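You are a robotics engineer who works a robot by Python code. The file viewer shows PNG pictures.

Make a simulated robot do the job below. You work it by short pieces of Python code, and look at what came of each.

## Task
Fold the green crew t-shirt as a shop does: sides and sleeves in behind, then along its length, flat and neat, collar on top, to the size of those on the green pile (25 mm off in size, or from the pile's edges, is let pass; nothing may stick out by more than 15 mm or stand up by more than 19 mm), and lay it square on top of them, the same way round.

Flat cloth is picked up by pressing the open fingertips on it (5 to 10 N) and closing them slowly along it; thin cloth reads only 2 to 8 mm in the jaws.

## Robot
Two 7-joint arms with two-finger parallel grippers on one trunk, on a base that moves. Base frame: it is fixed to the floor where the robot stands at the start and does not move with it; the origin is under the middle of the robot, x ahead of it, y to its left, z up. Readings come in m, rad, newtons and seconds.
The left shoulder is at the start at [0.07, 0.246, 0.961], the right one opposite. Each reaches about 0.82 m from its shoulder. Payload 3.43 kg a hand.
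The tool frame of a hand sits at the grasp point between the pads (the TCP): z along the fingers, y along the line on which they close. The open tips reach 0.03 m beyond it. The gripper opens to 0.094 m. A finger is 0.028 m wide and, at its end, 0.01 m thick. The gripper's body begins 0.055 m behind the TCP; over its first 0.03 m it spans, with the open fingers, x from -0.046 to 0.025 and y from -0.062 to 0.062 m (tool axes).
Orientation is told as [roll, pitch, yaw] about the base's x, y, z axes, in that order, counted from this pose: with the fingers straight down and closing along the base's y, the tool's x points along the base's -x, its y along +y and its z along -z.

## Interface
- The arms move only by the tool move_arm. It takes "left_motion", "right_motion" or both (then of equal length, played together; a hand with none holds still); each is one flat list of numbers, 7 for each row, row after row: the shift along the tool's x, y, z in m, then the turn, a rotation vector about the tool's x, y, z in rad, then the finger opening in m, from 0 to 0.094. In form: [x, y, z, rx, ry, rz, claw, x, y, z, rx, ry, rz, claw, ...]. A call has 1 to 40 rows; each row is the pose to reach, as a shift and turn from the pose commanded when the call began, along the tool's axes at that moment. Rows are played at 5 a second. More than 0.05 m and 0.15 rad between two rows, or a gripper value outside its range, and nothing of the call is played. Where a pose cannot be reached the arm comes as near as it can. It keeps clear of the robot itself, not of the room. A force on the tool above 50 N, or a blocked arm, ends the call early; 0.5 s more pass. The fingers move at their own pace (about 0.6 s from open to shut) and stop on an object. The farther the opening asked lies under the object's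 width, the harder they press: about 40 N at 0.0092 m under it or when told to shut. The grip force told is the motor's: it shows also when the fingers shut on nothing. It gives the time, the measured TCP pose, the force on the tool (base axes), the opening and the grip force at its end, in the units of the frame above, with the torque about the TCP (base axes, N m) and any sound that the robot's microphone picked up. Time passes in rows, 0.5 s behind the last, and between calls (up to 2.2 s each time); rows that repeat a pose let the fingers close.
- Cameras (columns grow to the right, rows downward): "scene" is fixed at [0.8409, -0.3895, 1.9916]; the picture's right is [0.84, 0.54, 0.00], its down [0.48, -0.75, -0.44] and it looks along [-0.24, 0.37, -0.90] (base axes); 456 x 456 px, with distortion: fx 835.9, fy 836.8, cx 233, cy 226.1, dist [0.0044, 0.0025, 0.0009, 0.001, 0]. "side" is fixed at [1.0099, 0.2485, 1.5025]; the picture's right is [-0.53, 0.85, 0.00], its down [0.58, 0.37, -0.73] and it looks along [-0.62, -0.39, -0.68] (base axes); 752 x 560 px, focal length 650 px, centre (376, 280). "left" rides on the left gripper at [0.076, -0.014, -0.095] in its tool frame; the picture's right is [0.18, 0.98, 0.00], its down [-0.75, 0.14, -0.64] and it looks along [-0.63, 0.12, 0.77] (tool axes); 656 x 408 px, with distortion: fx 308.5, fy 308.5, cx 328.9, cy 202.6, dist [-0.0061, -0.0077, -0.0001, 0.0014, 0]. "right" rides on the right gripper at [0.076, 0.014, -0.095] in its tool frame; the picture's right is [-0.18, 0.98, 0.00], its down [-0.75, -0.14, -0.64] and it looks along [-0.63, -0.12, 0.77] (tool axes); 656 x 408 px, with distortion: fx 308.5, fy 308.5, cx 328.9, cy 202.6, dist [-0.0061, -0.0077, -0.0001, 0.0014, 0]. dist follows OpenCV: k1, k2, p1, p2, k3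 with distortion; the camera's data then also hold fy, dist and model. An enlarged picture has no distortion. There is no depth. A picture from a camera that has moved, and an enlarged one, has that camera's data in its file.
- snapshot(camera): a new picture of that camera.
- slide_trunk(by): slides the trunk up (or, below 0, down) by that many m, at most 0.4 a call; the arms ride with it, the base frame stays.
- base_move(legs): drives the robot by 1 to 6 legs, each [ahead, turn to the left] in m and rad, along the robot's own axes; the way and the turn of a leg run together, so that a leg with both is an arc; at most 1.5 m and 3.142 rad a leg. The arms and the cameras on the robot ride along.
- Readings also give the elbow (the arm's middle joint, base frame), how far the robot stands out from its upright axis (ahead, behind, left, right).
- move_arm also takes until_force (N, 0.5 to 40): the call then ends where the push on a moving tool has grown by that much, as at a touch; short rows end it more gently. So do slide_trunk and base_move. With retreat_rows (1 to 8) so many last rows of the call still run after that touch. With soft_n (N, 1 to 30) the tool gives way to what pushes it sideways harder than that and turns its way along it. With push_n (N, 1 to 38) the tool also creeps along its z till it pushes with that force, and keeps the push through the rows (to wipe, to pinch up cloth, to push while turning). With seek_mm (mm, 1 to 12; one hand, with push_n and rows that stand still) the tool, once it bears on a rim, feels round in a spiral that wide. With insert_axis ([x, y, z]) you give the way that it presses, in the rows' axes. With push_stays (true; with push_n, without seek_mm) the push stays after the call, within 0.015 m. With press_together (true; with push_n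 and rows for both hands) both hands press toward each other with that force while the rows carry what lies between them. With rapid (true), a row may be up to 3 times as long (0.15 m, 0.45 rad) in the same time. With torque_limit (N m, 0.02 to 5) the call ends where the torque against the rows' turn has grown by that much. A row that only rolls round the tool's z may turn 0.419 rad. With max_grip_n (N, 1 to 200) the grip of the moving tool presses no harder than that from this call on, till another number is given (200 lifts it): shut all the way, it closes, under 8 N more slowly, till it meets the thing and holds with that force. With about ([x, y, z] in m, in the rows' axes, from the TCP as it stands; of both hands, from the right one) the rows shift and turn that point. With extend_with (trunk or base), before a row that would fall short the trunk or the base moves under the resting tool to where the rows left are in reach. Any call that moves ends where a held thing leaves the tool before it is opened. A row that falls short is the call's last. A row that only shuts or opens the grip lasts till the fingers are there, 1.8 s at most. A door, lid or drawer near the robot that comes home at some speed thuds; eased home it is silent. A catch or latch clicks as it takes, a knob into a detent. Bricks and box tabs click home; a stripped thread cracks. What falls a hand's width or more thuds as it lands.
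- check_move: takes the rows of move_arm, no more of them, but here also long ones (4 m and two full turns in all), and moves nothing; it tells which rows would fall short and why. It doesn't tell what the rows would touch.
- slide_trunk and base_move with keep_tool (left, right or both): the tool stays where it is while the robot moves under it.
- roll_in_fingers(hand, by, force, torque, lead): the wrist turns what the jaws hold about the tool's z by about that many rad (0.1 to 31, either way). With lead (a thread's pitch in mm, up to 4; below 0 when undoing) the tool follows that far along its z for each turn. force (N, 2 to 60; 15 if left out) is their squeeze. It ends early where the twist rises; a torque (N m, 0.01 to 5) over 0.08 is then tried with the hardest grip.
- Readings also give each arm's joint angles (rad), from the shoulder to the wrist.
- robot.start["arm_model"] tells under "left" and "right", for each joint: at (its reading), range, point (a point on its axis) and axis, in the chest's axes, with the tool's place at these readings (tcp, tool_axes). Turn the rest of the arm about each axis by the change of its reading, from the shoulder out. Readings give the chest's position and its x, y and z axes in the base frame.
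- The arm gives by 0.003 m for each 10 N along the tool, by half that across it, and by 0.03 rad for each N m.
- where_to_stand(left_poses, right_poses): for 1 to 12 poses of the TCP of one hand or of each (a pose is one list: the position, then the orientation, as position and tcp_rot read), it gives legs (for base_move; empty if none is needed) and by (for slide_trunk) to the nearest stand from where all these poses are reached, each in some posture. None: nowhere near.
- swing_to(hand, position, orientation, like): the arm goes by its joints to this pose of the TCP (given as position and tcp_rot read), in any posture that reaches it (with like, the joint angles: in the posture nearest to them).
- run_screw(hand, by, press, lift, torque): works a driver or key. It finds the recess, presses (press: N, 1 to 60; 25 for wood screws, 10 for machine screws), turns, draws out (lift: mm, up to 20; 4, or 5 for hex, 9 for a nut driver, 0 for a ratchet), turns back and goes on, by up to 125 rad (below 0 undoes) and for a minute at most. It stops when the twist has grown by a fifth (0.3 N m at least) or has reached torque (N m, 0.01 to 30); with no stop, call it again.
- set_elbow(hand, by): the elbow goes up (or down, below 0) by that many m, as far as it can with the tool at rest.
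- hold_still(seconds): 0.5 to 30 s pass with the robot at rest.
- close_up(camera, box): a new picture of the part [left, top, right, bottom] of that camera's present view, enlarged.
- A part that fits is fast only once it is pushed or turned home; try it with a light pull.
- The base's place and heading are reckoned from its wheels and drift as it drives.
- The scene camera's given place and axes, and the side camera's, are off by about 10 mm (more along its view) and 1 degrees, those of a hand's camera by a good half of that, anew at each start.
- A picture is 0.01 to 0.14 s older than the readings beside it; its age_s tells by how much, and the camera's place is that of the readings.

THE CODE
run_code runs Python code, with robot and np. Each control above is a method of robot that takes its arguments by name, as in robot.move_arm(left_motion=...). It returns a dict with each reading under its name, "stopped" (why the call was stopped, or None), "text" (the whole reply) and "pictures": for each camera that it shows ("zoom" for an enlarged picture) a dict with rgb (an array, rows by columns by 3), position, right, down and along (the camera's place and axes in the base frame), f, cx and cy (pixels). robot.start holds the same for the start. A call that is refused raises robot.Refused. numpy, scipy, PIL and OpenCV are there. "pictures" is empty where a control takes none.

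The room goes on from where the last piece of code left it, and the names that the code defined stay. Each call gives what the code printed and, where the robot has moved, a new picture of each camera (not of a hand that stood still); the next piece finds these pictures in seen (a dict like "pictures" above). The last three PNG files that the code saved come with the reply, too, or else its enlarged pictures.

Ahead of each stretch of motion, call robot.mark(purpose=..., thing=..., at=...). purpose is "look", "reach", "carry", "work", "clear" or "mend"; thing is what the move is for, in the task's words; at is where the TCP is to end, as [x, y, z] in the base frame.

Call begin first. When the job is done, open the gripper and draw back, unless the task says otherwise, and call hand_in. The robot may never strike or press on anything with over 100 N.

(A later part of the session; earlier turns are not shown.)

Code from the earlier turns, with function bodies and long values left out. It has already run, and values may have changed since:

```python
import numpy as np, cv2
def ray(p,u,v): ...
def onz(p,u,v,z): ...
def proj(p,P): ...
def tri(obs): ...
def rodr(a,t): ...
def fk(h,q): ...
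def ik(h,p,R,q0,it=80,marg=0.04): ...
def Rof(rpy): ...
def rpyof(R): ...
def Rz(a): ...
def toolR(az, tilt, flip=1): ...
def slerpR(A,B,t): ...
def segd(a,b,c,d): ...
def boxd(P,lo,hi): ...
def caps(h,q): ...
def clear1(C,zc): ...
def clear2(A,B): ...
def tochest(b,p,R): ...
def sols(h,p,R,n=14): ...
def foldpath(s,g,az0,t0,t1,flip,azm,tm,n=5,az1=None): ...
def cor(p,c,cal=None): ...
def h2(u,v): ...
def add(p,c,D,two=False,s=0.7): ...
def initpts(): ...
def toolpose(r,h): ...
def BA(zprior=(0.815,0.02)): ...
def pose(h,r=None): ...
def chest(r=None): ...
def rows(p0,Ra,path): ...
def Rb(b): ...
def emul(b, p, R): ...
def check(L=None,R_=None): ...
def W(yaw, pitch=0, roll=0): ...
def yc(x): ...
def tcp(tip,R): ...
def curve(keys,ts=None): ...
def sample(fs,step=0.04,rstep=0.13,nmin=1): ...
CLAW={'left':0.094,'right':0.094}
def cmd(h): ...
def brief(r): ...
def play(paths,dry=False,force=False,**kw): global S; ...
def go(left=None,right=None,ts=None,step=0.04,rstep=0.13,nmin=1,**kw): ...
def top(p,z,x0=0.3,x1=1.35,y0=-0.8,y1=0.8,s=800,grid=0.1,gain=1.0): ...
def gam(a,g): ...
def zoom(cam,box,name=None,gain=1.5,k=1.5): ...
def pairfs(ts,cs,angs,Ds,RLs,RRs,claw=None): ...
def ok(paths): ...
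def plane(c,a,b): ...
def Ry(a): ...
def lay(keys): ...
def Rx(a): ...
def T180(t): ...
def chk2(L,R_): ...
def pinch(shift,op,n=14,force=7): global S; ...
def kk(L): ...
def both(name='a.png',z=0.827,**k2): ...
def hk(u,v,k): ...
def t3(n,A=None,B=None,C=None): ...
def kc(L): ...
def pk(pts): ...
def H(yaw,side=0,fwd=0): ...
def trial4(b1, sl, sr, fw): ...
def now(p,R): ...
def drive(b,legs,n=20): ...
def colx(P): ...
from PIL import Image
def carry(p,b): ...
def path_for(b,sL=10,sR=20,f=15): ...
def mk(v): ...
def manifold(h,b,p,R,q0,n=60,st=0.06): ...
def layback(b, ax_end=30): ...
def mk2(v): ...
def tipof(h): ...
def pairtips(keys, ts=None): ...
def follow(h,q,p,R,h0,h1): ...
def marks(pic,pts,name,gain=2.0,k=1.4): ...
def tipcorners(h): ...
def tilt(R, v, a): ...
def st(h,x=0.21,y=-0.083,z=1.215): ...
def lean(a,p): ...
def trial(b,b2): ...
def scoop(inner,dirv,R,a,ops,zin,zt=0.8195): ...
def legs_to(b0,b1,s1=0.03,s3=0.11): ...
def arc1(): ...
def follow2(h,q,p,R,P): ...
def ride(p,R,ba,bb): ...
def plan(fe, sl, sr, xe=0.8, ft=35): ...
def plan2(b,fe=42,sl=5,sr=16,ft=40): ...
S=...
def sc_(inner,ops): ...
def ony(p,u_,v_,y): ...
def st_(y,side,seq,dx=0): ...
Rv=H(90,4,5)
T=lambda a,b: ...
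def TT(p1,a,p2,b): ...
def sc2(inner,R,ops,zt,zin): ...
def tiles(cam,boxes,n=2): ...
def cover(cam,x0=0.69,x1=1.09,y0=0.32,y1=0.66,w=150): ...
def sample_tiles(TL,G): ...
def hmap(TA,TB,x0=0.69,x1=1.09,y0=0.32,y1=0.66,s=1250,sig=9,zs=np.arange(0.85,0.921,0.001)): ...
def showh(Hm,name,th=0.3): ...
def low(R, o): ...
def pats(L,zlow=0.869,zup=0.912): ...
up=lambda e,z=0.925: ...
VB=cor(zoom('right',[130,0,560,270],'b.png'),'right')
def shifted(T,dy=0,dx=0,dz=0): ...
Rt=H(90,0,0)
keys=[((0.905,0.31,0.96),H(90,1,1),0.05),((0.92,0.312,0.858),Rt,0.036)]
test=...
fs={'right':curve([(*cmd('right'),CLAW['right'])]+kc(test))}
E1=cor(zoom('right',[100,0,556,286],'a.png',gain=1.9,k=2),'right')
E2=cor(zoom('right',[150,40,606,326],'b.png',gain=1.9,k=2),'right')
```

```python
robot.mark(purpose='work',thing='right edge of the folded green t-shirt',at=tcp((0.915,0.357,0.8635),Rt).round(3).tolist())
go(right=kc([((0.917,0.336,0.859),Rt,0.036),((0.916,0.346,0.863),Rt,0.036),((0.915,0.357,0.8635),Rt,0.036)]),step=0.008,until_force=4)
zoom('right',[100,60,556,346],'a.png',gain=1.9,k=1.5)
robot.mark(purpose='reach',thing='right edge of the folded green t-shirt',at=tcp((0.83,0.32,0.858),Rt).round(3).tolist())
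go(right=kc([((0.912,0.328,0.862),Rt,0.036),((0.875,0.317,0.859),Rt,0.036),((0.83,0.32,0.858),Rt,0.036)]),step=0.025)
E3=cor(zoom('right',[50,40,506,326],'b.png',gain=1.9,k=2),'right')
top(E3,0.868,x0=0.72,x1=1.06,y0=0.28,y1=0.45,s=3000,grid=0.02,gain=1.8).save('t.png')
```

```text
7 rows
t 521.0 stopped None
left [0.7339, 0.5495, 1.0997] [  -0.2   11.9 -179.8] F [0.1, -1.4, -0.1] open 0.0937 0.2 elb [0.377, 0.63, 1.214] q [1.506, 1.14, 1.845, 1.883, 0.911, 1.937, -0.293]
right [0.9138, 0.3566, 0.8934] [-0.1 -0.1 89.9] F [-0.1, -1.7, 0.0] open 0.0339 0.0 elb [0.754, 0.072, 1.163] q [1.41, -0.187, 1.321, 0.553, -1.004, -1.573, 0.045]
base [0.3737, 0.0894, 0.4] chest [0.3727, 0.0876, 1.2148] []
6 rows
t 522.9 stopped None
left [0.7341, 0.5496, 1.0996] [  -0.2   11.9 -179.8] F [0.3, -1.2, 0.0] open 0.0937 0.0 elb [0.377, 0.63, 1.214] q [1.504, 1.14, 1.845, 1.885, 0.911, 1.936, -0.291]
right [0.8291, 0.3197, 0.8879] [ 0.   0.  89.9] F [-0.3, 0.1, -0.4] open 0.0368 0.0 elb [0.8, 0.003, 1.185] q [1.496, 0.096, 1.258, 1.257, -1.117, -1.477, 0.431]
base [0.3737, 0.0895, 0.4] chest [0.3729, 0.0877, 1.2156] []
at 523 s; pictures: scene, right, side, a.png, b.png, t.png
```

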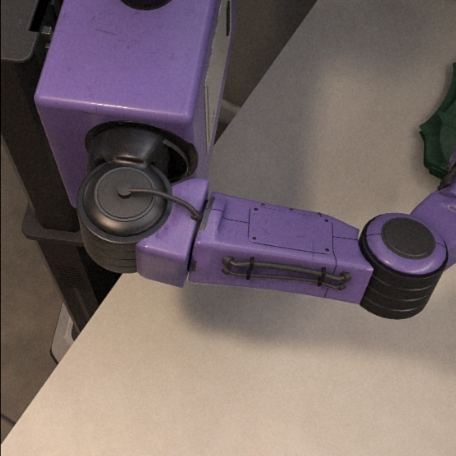

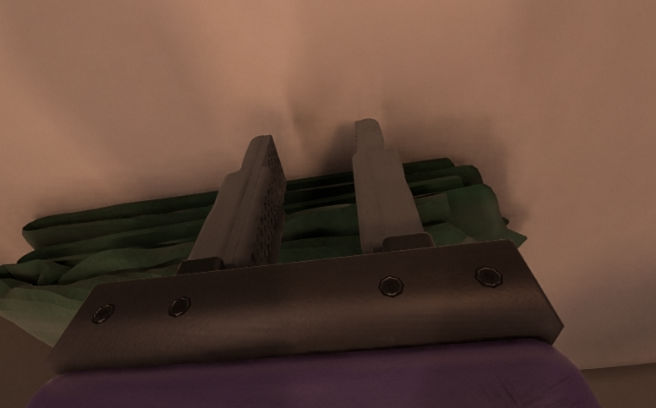

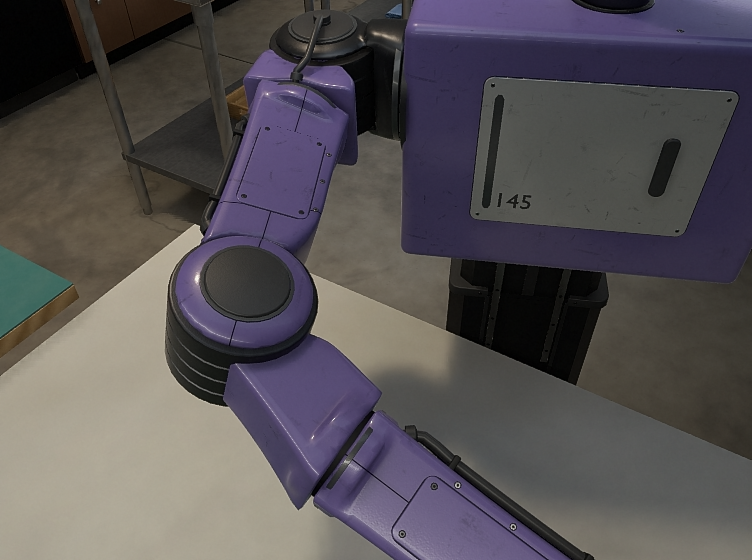

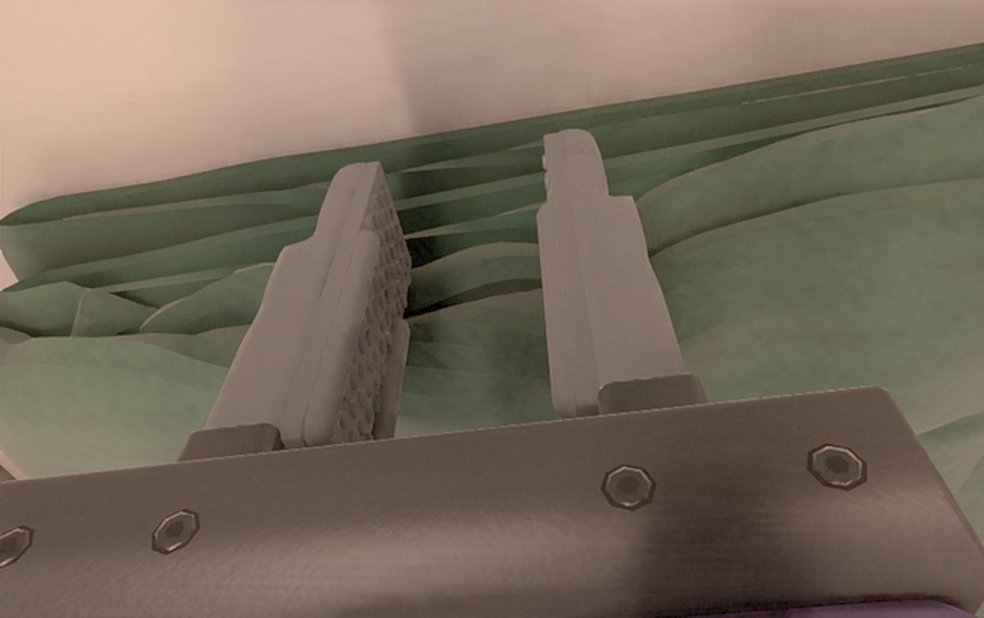

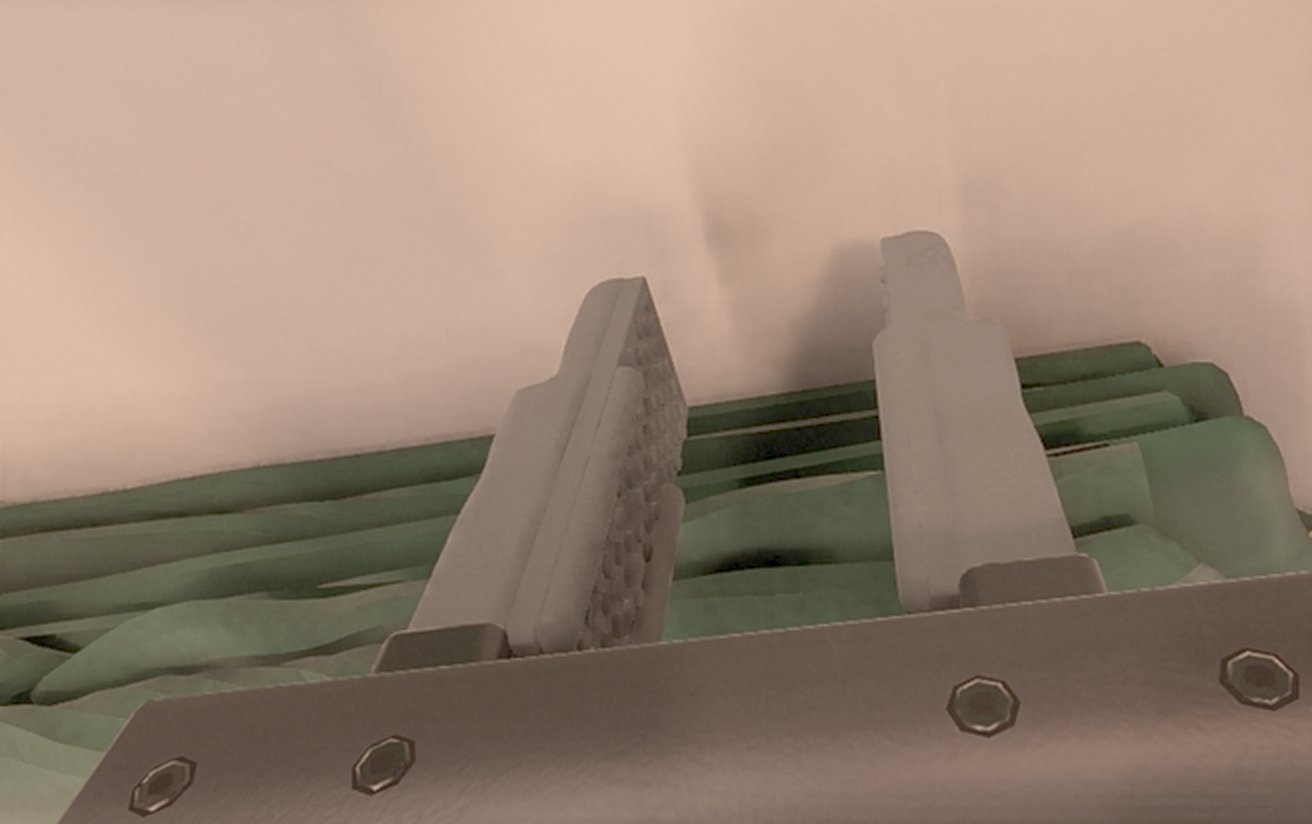

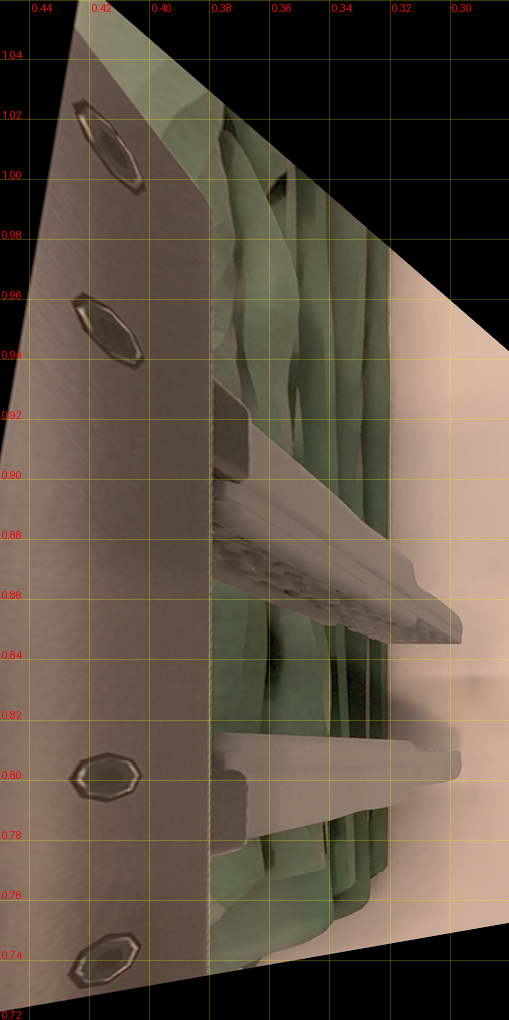

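```python
robot.mark(purpose='work',thing='right edge of the folded green t-shirt',at=tcp((0.822,0.351,0.8635),Rt).round(3).tolist())
go(right=kc([((0.824,0.334,0.859),Rt,0.036),((0.822,0.343,0.863),Rt,0.036),((0.822,0.351,0.8635),Rt,0.036)]),step=0.008,until_force=4)
robot.mark(purpose='look',thing='folded green t-shirt on the pile',at=tcp((0.93,0.325,1.13),H(90,4,8)).round(3).tolist())
go(right=kc([((0.823,0.328,0.868),Rt,0.036),((0.835,0.318,0.92),H(90,1,1),0.045),((0.93,0.325,1.13),H(90,4,8),0.094)]),ts=[0,0.12,0.3,1])
TB=tiles('right',cover('right'))
VB=cor(zoom('right',[160,0,590,270],'b.png',k=2),'right')
top(VB,0.875,x0=0.66,x1=1.12,y0=0.28,y1=0.70,s=2200,grid=0.05,gain=1.8).save('t.png')
```

```text
6 rows
t 524.9 stopped None
left [0.7339, 0.5497, 1.0996] [  -0.2   11.9 -179.8] F [0.2, -1.2, -0.2] open 0.0937 0.1 elb [0.377, 0.63, 1.214] q [1.504, 1.14, 1.845, 1.885, 0.911, 1.936, -0.291]
right [0.8208, 0.3511, 0.8933] [ 0.1  0.1 89.8] F [0.0, -1.1, -0.5] open 0.036 0.2 elb [0.785, 0.033, 1.184] q [1.492, -0.021, 1.262, 1.122, -1.07, -1.499, 0.417]
base [0.3737, 0.0895, 0.4] chest [0.3727, 0.0879, 1.2156] []
9 rows
t 527.1 stopped None
left [0.7339, 0.5498, 1.0995] [  -0.2   11.9 -179.8] F [-0.2, -1.3, -0.9] open 0.0937 0.1 elb [0.377, 0.63, 1.214] q [1.504, 1.14, 1.845, 1.885, 0.911, 1.936, -0.291]
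right [0.9243, 0.3241, 1.1598] [-8.  -3.8 90.2] F [0.5, -0.8, -1.0] open 0.094 0.0 elb [0.788, -0.004, 1.307] q [1.902, 0.105, 1.442, 1.028, -0.749, -1.901, 0.356]
base [0.3737, 0.0894, 0.4] chest [0.3727, 0.088, 1.2157] []
at 527 s; pictures: scene, right, side, b.png, t.png
```

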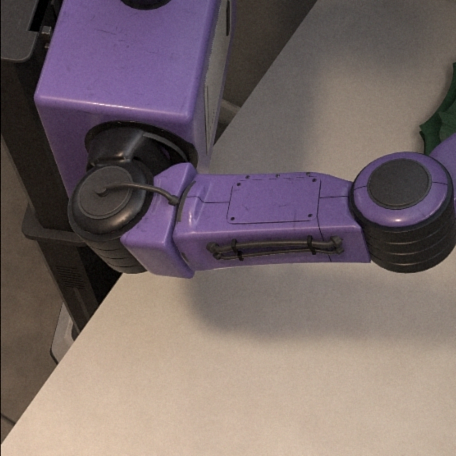

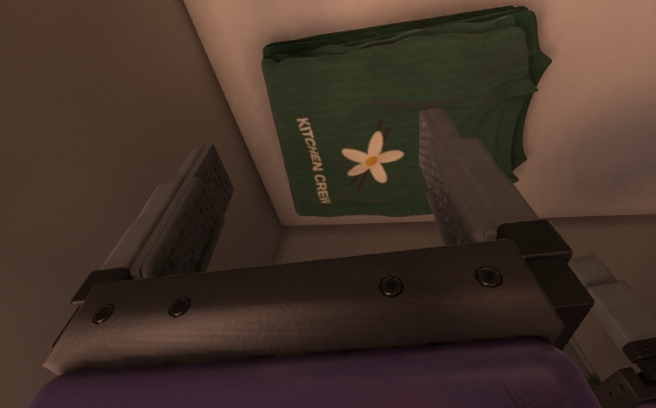

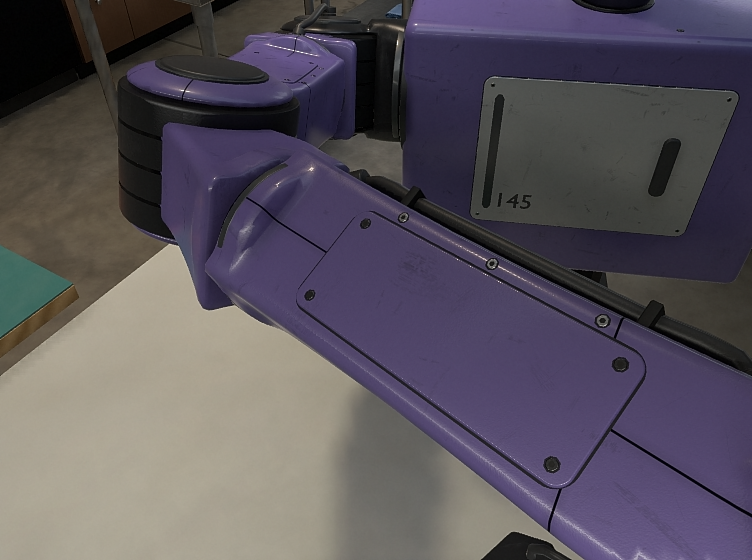

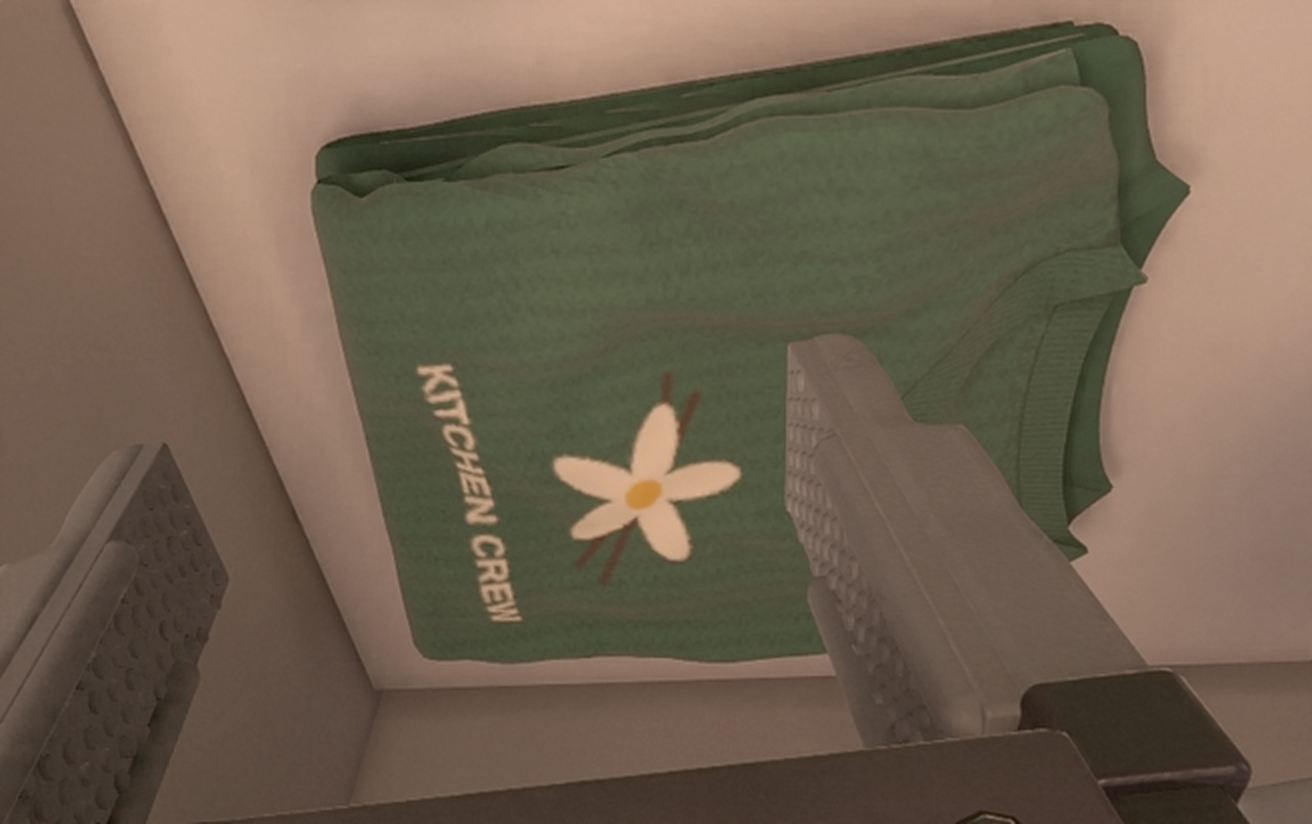

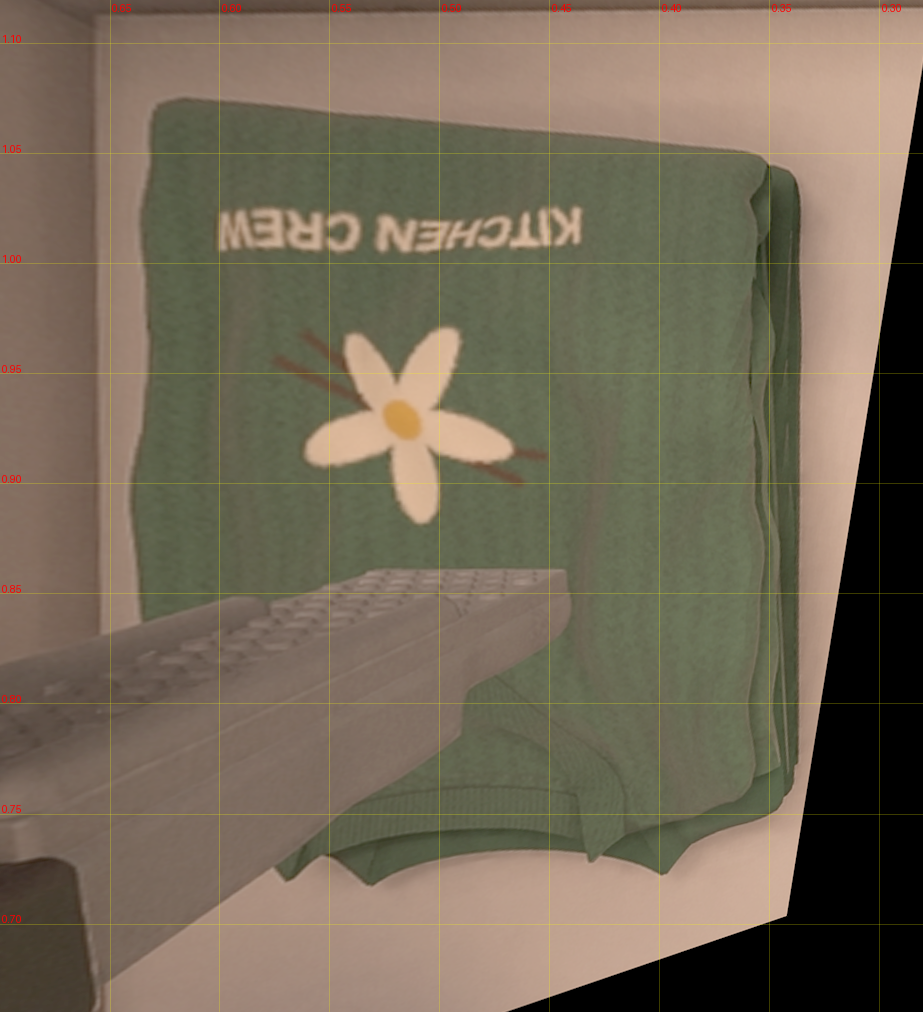

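```python
robot.mark(purpose='look',thing='folded green t-shirt on the pile',at=tcp((0.84,0.325,1.15),Rv).round(3).tolist())
go(right=kc([((0.84,0.325,1.15),Rv,0.094)]))
TA=tiles('right',cover('right'))
VA=cor(zoom('right',[130,0,530,270]),'right')
best=None
for dy in np.arange(-0.003,0.0031,0.0005):
    Zm,Q,X,Y=hmap(TA,shifted(TB,dy),x0=0.90,x1=1.03,y0=0.37,y1=0.61,s=1250,zs=np.arange(0.86,0.91,0.002))
    q=float(np.median(Q));print(round(dy,4),round(q,3),end='; ')
    if best is None or q>best[0]: best=(q,dy)
HM2=hmap(TA,shifted(TB,best[1]),sig=7,zs=np.arange(0.845,0.921,0.001));showh(HM2,'h.png',th=0.5)
Zm,Q,X,Y=HM2
m=(Q>0.8)&(X[:,None]<1.04)&(X[:,None]>0.76)&(Y[None]>0.365)&(Y[None]<0.60)
print(np.round((np.percentile(Zm[m],[1,5,25,50,75,95,99,99.9])-0.862)*1000,1))
```

```text
3 rows
t 528.3 stopped None
left [0.7338, 0.5497, 1.0996] [-1.000e-01  1.190e+01 -1.798e+02] F [-0.7, -0.5, -0.1] open 0.0937 0.0 elb [0.377, 0.63, 1.214] q [1.506, 1.14, 1.845, 1.885, 0.911, 1.937, -0.291]
right [0.8362, 0.3234, 1.1797] [-5.4 -3.8 90. ] F [0.2, -0.6, -0.9] open 0.094 0.1 elb [0.784, -0.022, 1.334] q [2.002, 0.157, 1.456, 1.312, -0.625, -1.909, 0.593]
base [0.3737, 0.0895, 0.4] chest [0.3727, 0.0879, 1.2153] []
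-0.003 0.834; -0.0025 0.919; -0.002 0.931; -0.0015 0.911; -0.001 0.804; -0.0005 0.645; 0.0 0.52; 0.0005 0.43; 0.001 0.343; 0.0015 0.257; 0.002 0.186; 0.0025 0.125; 0.003 0.082; [-1.  5. 14. 18. 22. 27. 46. 58.]
at 528 s; pictures: scene, right, side, h.png
```

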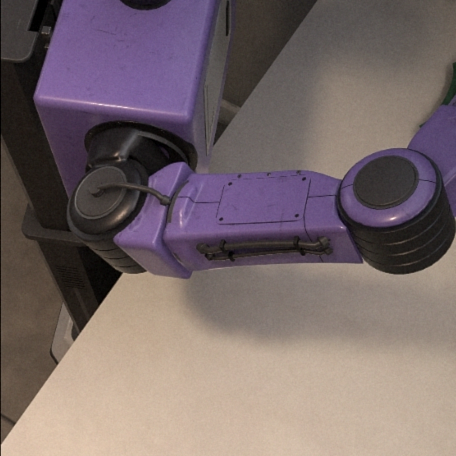

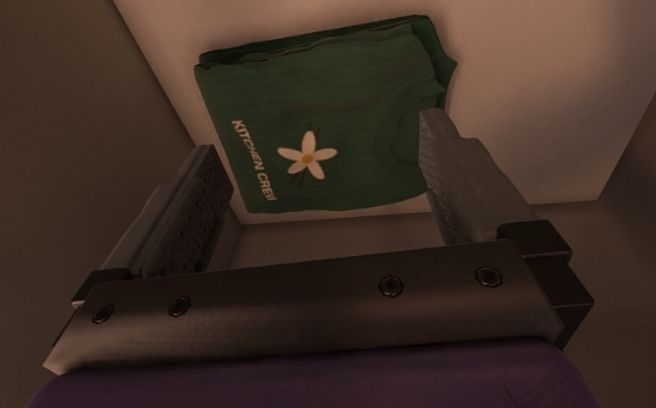

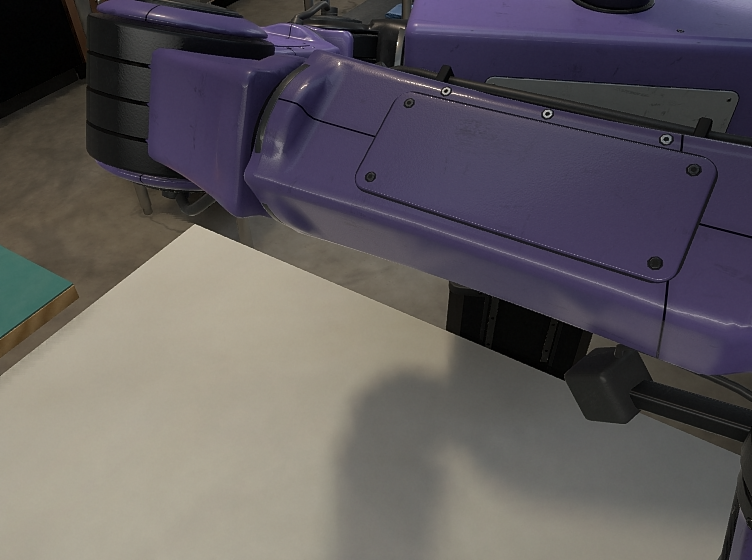

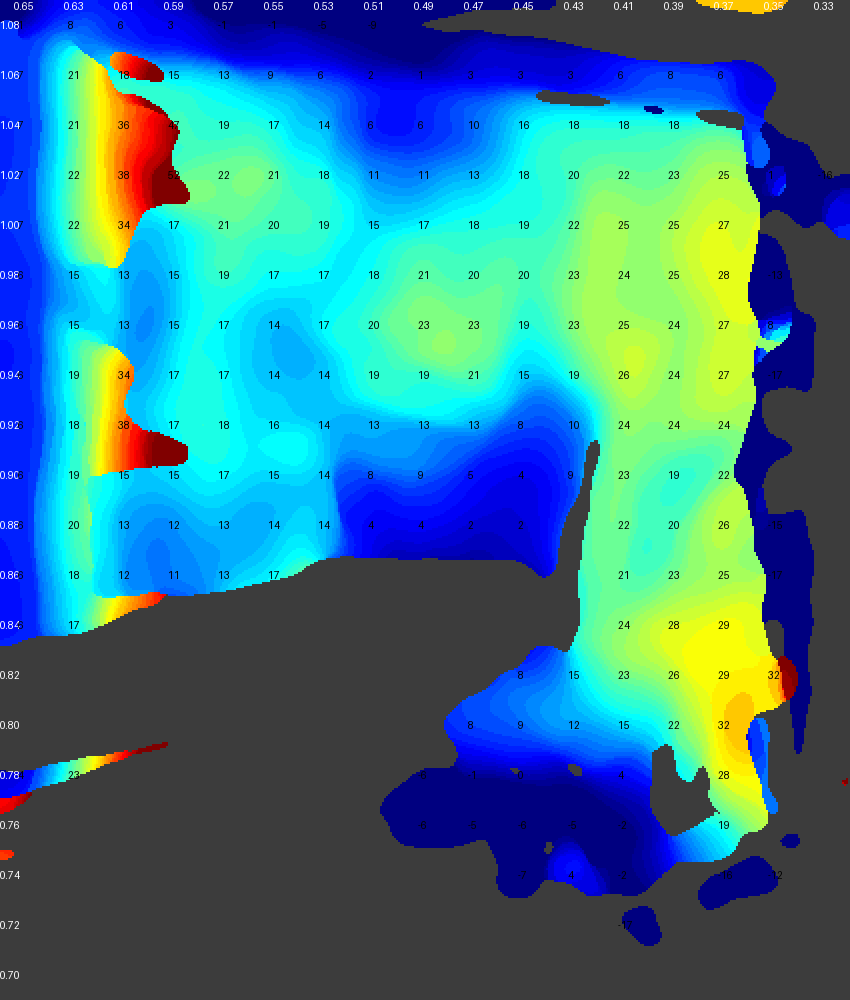

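```python
for R_,name in ((H(180,0,36),'180/36'),(H(180,0,42),'180/42'),(H(90,0,24),'90/24'),(H(90,10,24),'90/10/24'),(H(135,0,30),'135/30'),(H(0,0,20),'0/20')):
    ks=kc([((1.03,0.585,0.97),R_,0.036),((1.10,0.592,0.91),R_,0.036),((1.104,0.592,0.862),R_,0.036),((1.065,0.592,0.868),R_,0.036)])
    P=sample({'left':curve([(*cmd('left'),CLAW['left'])]+ks,[0,0.6,0.75,0.88,1])},step=0.04,rstep=0.14)
    print(name,len(P['left']),ok(P)[1][:330])
    tip=np.array([1.104,0.592,0.862]);T=tcp(tip,R_)
    print('   cam',np.round(T+R_@[0.076,-0.014,-0.095],3),'body x max',round(max((T+R_@[a,b,-0.055])[0] for a in(-0.046,0.025) for b in(-0.062,0.062)),3))
print([ (j['range'],np.round(j['axis'],2).tolist()) for j in robot.start['arm_model']['left']['joints']] if 'joints' in robot.start['arm_model']['left'] else robot.start['arm_model']['left'].keys())
```

```text
180/36 14 left hand would fall short: row 10, 11, 12, 13, 14 (row 10: the arm is stretched; short by 0.037 m and 0.0 rad; no clear posture reaches the last pose from here; it does with the base 0.1 m ahead and 0.0 to the left; with extend_with the robot looks for a place from which the rows are in reach)
   cam [1.092 0.606 1.008] body x max 1.074
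180/42 14 left hand would fall short: row 10, 11, 12, 13, 14 (row 10: the arm is stretched; short by 0.022 m and 0.0 rad; no clear posture reaches the last pose from here; it does with the base 0.1 m ahead and 0.0 to the left; with extend_with the robot looks for a place from which the rows are in reach)
   cam [1.077 0.606 1.006] body x max 1.066
90/24 17 left hand would fall short: row 12, 13, 14, 15, 16, 17 (row 12: the arm is stretched; short by 0.031 m and 0.122 rad; no clear posture reaches the last pose from here; it does with the base 0.1 m ahead and 0.0 to the left and the trunk moved by -0.15; with extend_with the robot looks for a place from which the rows are in reach)
   cam [1.066 0.516 0.982] body x max 1.126
90/10/24 18 left hand would fall short: row 13, 14, 15, 16, 17, 18 (row 13: the arm is stretched; short by 0.024 m and 0.087 rad; no clear posture reaches the last pose from here; it does with the base 0.1 m ahead and 0.0 to the left and the trunk moved by -0.15; with extend_with the robot looks for a place from which the rows are in reach)
   cam [1.066 0.496 0.967] body x max 1.126
135/30 14 left hand would fall short: row 9, 10, 11, 12, 13, 14 (row 9: the arm is stretched; short by 0.019 m and 0.035 rad; no clear posture reaches the last pose from here; it does with the base 0.1 m ahead and 0.0 to the left and the trunk moved by -0.15; with extend_with the robot looks for a place from which the rows are in reach)
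   cam [1.097 0.548 1.002] body x max 1.115
0/20 28 left hand would fall short: row 19, 20, 21, 22, 23, 24, 25, 26, 27, 28 (row 19: joint 7 at its end (1 is at the shoulder); short by 0.005 m and 0.052 rad; no clear posture reaches the last pose from here; it does with the base 0.2 m ahead and 0.0 to the left; with extend_with the robot looks for a place from which the rows are i
   cam [0.99  0.578 0.953] body x max 1.118
dict_keys(['at', 'range', 'point', 'axis', 'slides', 'tcp', 'tool_axes'])
at 528 s; pictures: scene, side
```

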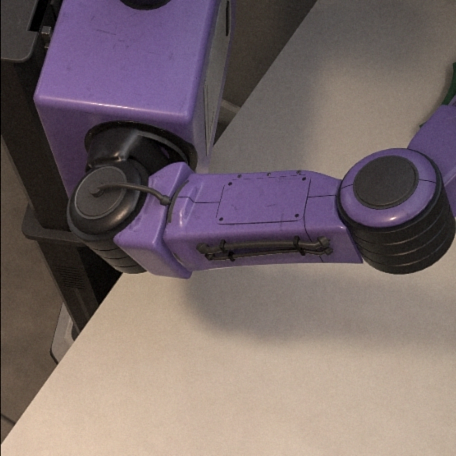

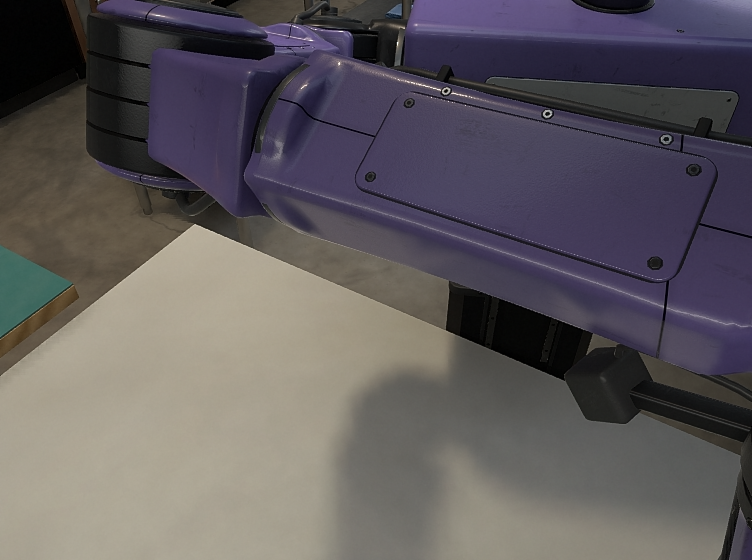

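```python
Rl=H(180,0,8)
B0=cor(zoom('right',[200,120,440,270]),'right')
robot.mark(purpose='reach',thing='left side of the folded green t-shirt',at=tcp((0.835,0.585,0.868),Rl).round(3).tolist())
go(left=kc([((0.815,0.578,0.97),H(180,0,9),0.06),((0.835,0.585,0.89),Rl,0.04)]),ts=[0,0.62,1])
go(left=kc([((0.835,0.585,0.860),Rl,0.04)]),step=0.006,until_force=4)
print(tipof('left')[0])
B1=cor(zoom('right',[200,120,440,270],'b.png',k=1.5),'right')
```

```text
7 rows
t 530.2 stopped None
left [0.8311, 0.5848, 0.9202] [   0.2    7.9 -179.8] F [0.1, -0.4, 0.4] open 0.0406 0.0 elb [0.472, 0.592, 1.148] q [1.244, 0.763, 1.763, 1.286, 0.871, 1.592, -0.358]
right [0.8365, 0.3234, 1.1795] [-5.3 -3.8 90. ] F [0.0, -0.5, -0.4] open 0.094 0.0 elb [0.784, -0.022, 1.334] q [2.0, 0.157, 1.456, 1.312, -0.627, -1.908, 0.592]
base [0.3737, 0.0894, 0.4] chest [0.3729, 0.0878, 1.2163] []
7 rows
t 532.0 stopped stopped in row 6 (left hand): the force on the tool changed by as much as was asked; the commanded pose now lies on the row's line, as far along as the tool got
left [0.8312, 0.5851, 0.9038] [   0.2    8.  -179.8] F [0.2, -0.4, 2.5] open 0.0394 0.0 elb [0.473, 0.59, 1.142] q [1.22, 0.75, 1.758, 1.265, 0.876, 1.552, -0.349]
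right [0.8365, 0.3233, 1.1794] [-5.2 -3.8 90. ] F [0.8, -0.8, -0.4] open 0.094 0.0 elb [0.784, -0.022, 1.334] q [2.0, 0.157, 1.456, 1.312, -0.627, -1.908, 0.592]
base [0.3737, 0.0895, 0.4] chest [0.3728, 0.0877, 1.2162] []
[0.83538657 0.58502504 0.87409365]
at 532 s; pictures: scene, left, side, b.png
```

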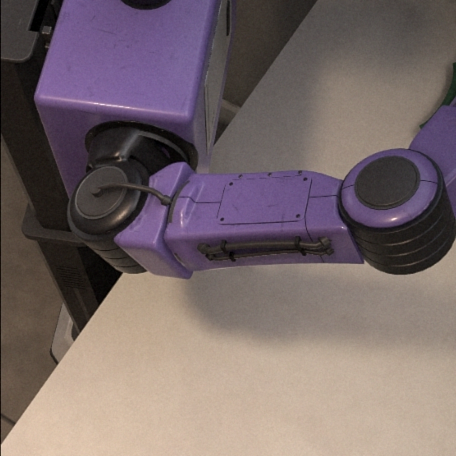

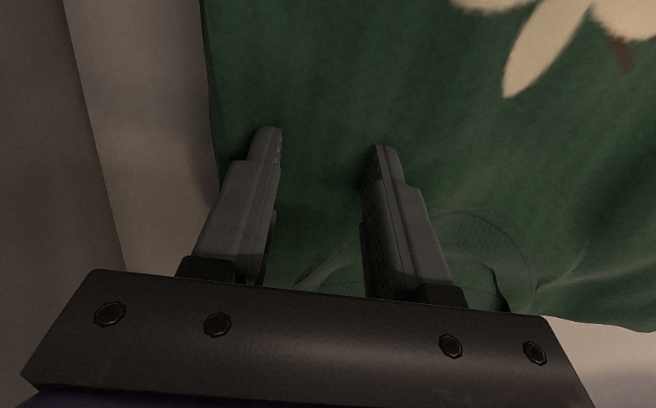

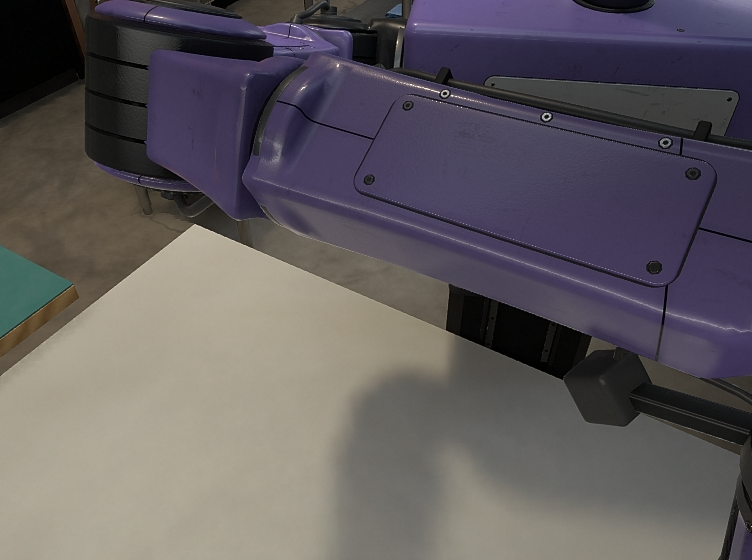

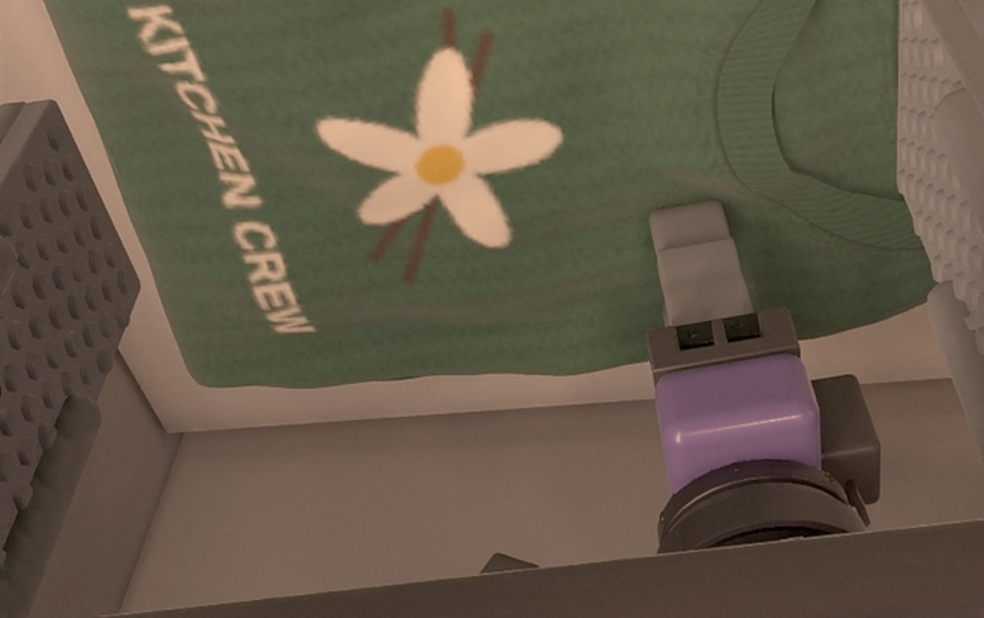

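```python
t0=tipof('left')[0]
robot.mark(purpose='work',thing='left side of the folded green t-shirt',at=tcp(t0+[-0.013,0,0],Rl).round(3).tolist())
go(left=kc([(t0+[-0.013,0,0],Rl,0.04)]),step=0.003,push_n=4)
print(tipof('left')[0])
B2=cor(zoom('right',[200,120,440,270],'b.png',k=1.5),'right')
a=top(B0,0.875,x0=0.72,x1=1.11,y0=0.44,y1=0.66,s=2400,grid=0.02,gain=1.8);b=top(B2,0.875,x0=0.72,x1=1.11,y0=0.44,y1=0.66,s=2400,grid=0.02,gain=1.8)
I=Image.new('RGB',(a.width*2,a.height));I.paste(a,(0,0));I.paste(b,(a.width,0));I.save('t.png')
```

```text
6 rows
t 533.6 stopped None
left [0.8204, 0.584, 0.9031] [ 1.000e-01  8.300e+00 -1.798e+02] F [2.9, -1.1, 3.6] open 0.0397 0.1 elb [0.461, 0.596, 1.142] q [1.208, 0.796, 1.759, 1.328, 0.874, 1.539, -0.325]
right [0.8366, 0.3228, 1.1796] [-5.2 -3.9 90. ] F [0.8, -1.3, 0.2] open 0.094 0.1 elb [0.784, -0.022, 1.334] q [2.0, 0.157, 1.456, 1.312, -0.627, -1.908, 0.592]
base [0.3737, 0.0895, 0.4] chest [0.3729, 0.0873, 1.2163] []
[0.82473495 0.58395557 0.87341488]
at 534 s; pictures: scene, left, side, b.png, t.png
```

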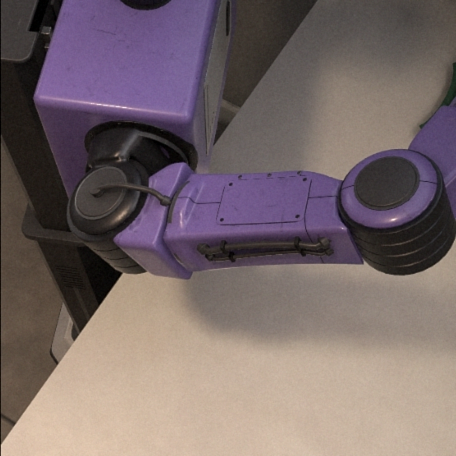

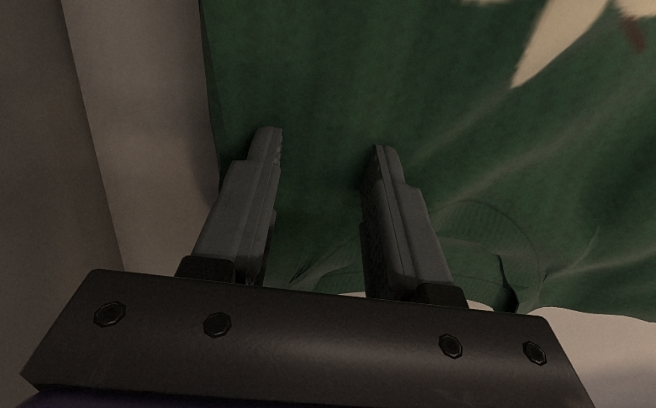

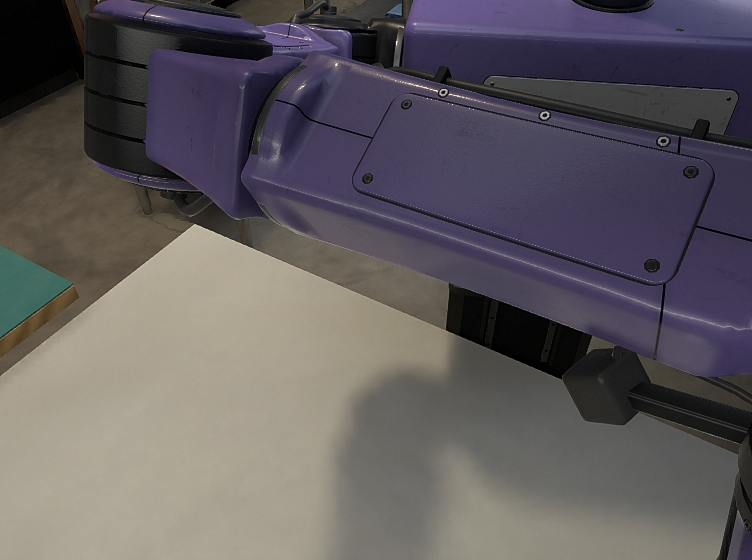

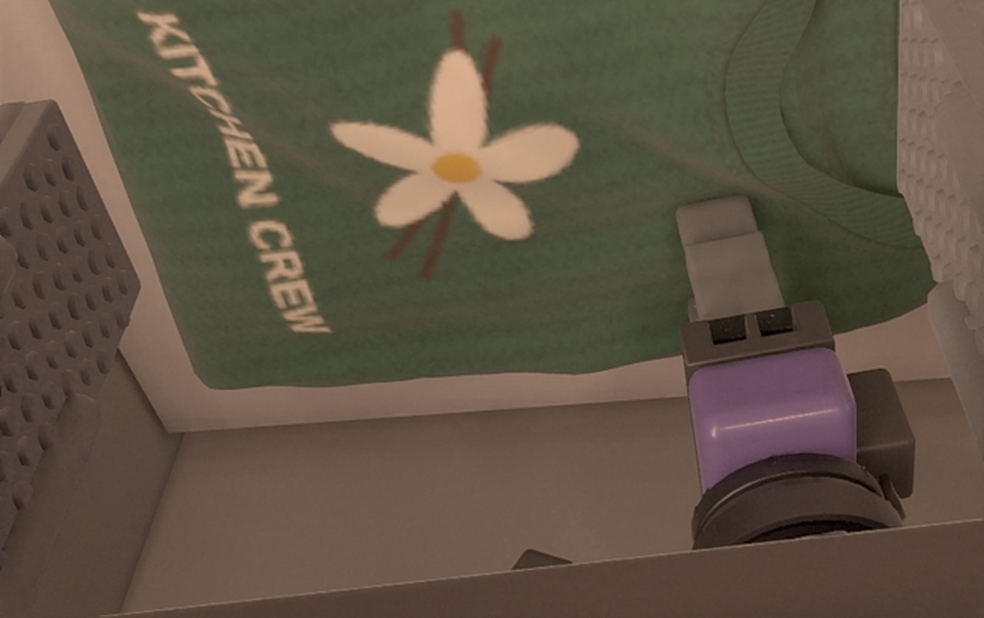

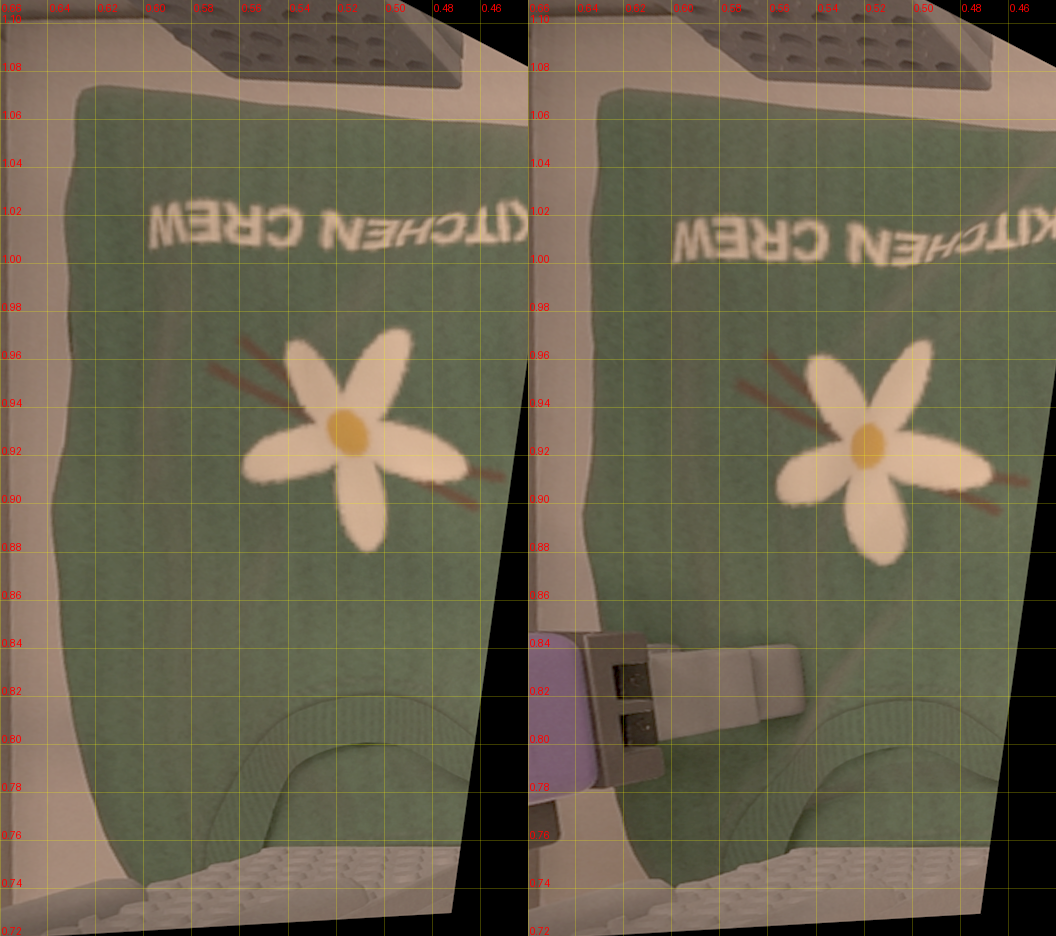

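```python
for f in (34,38,42):
    R_=H(180,0,f)
    for back in (0,0.05):
        off=np.array([np.cos(0.4),np.sin(0.4),0])*back
        ks=kc([((0.86,0.58,0.95),H(180,0,15),0.04),(np.array([1.03,0.585,0.96])-off,R_,0.036),(np.array([1.105,0.592,0.905])-off,R_,0.036),(np.array([1.108,0.592,0.864])-off,R_,0.036)])
        P=sample({'left':curve([(*cmd('left'),CLAW['left'])]+ks)},step=0.04,rstep=0.14)
        print(f,back,len(P['left']),ok(P)[1][:150])
print(S['text'])
```

```text
34 0 11 left hand would fall short: row 8, 9, 10, 11 (row 8: the arm is stretched; short by 0.035 m and 0.0 rad; no clear posture reaches the last pose from h
34 0.05 10 left hand would fall short: row 8, 9, 10 (row 8: the arm is stretched; short by 0.017 m and 0.0 rad; no clear posture reaches the last pose from here;
38 0 11 left hand would fall short: row 8, 9, 10, 11 (row 8: the arm is stretched; short by 0.024 m and 0.0 rad; no clear posture reaches the last pose from h
38 0.05 10 left hand would fall short: row 8, 9, 10 (row 8: the arm is stretched; short by 0.005 m and 0.0 rad; no clear posture reaches the last pose from here;
42 0 11 left hand would fall short: row 8, 9, 10, 11 (row 8: the arm is stretched; short by 0.013 m and 0.0 rad; no clear posture reaches the last pose from h
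42 0.05 11 left hand would fall short: row 10, 11 (row 10: the arm is stretched; short by 0.031 m and 0.0 rad; the last pose is in reach with the trunk moved by 
time: 533.6
left_position: [0.8204, 0.584, 0.9031]
left_tcp_rot: [0.002, 0.145, -3.138]
left_force: [2.9, -1.1, 3.6]
left_moment: [0.08, -0.06, 0.05]
left_opening: 0.0397
left_finger_force: 0.1
left_joint angles: [1.208, 0.796, 1.759, 1.328, 0.874, 1.539, -0.325]
left_elbow: [0.461, 0.596, 1.142]
right_position: [0.8366, 0.3228, 1.1796]
right_tcp_rot: [-0.091, -0.068, 1.571]
right_force: [0.8, -1.3, 0.2]
right_moment: [0.16, 0.12, 0.01]
right_opening: 0.094
right_finger_force: 0.1
right_joint angles: [2.0, 0.157, 1.456, 1.312, -0.627, -1.908, 0.592]
right_elbow: [0.784, -0.022, 1.334]
left joints allow a turn about the tool's z of: [2.793, -3.665]
trunk travel left (down, up): [-0.796, 0.044]
robot x, y, heading: [0.3737, 0.0895, 0.4]
stands out: [0.69, 0.27, 0.5, 0.33]
chest position: [0.3729, 0.0873, 1.2163]
chest axes: [[0.9197, 0.3927, 0.0], [-0.3927, 0.9197, 0.0003], [0.0001, -0.0002, 1.0]]
stops so far: 1
at 536 s; pictures: scene, side
```

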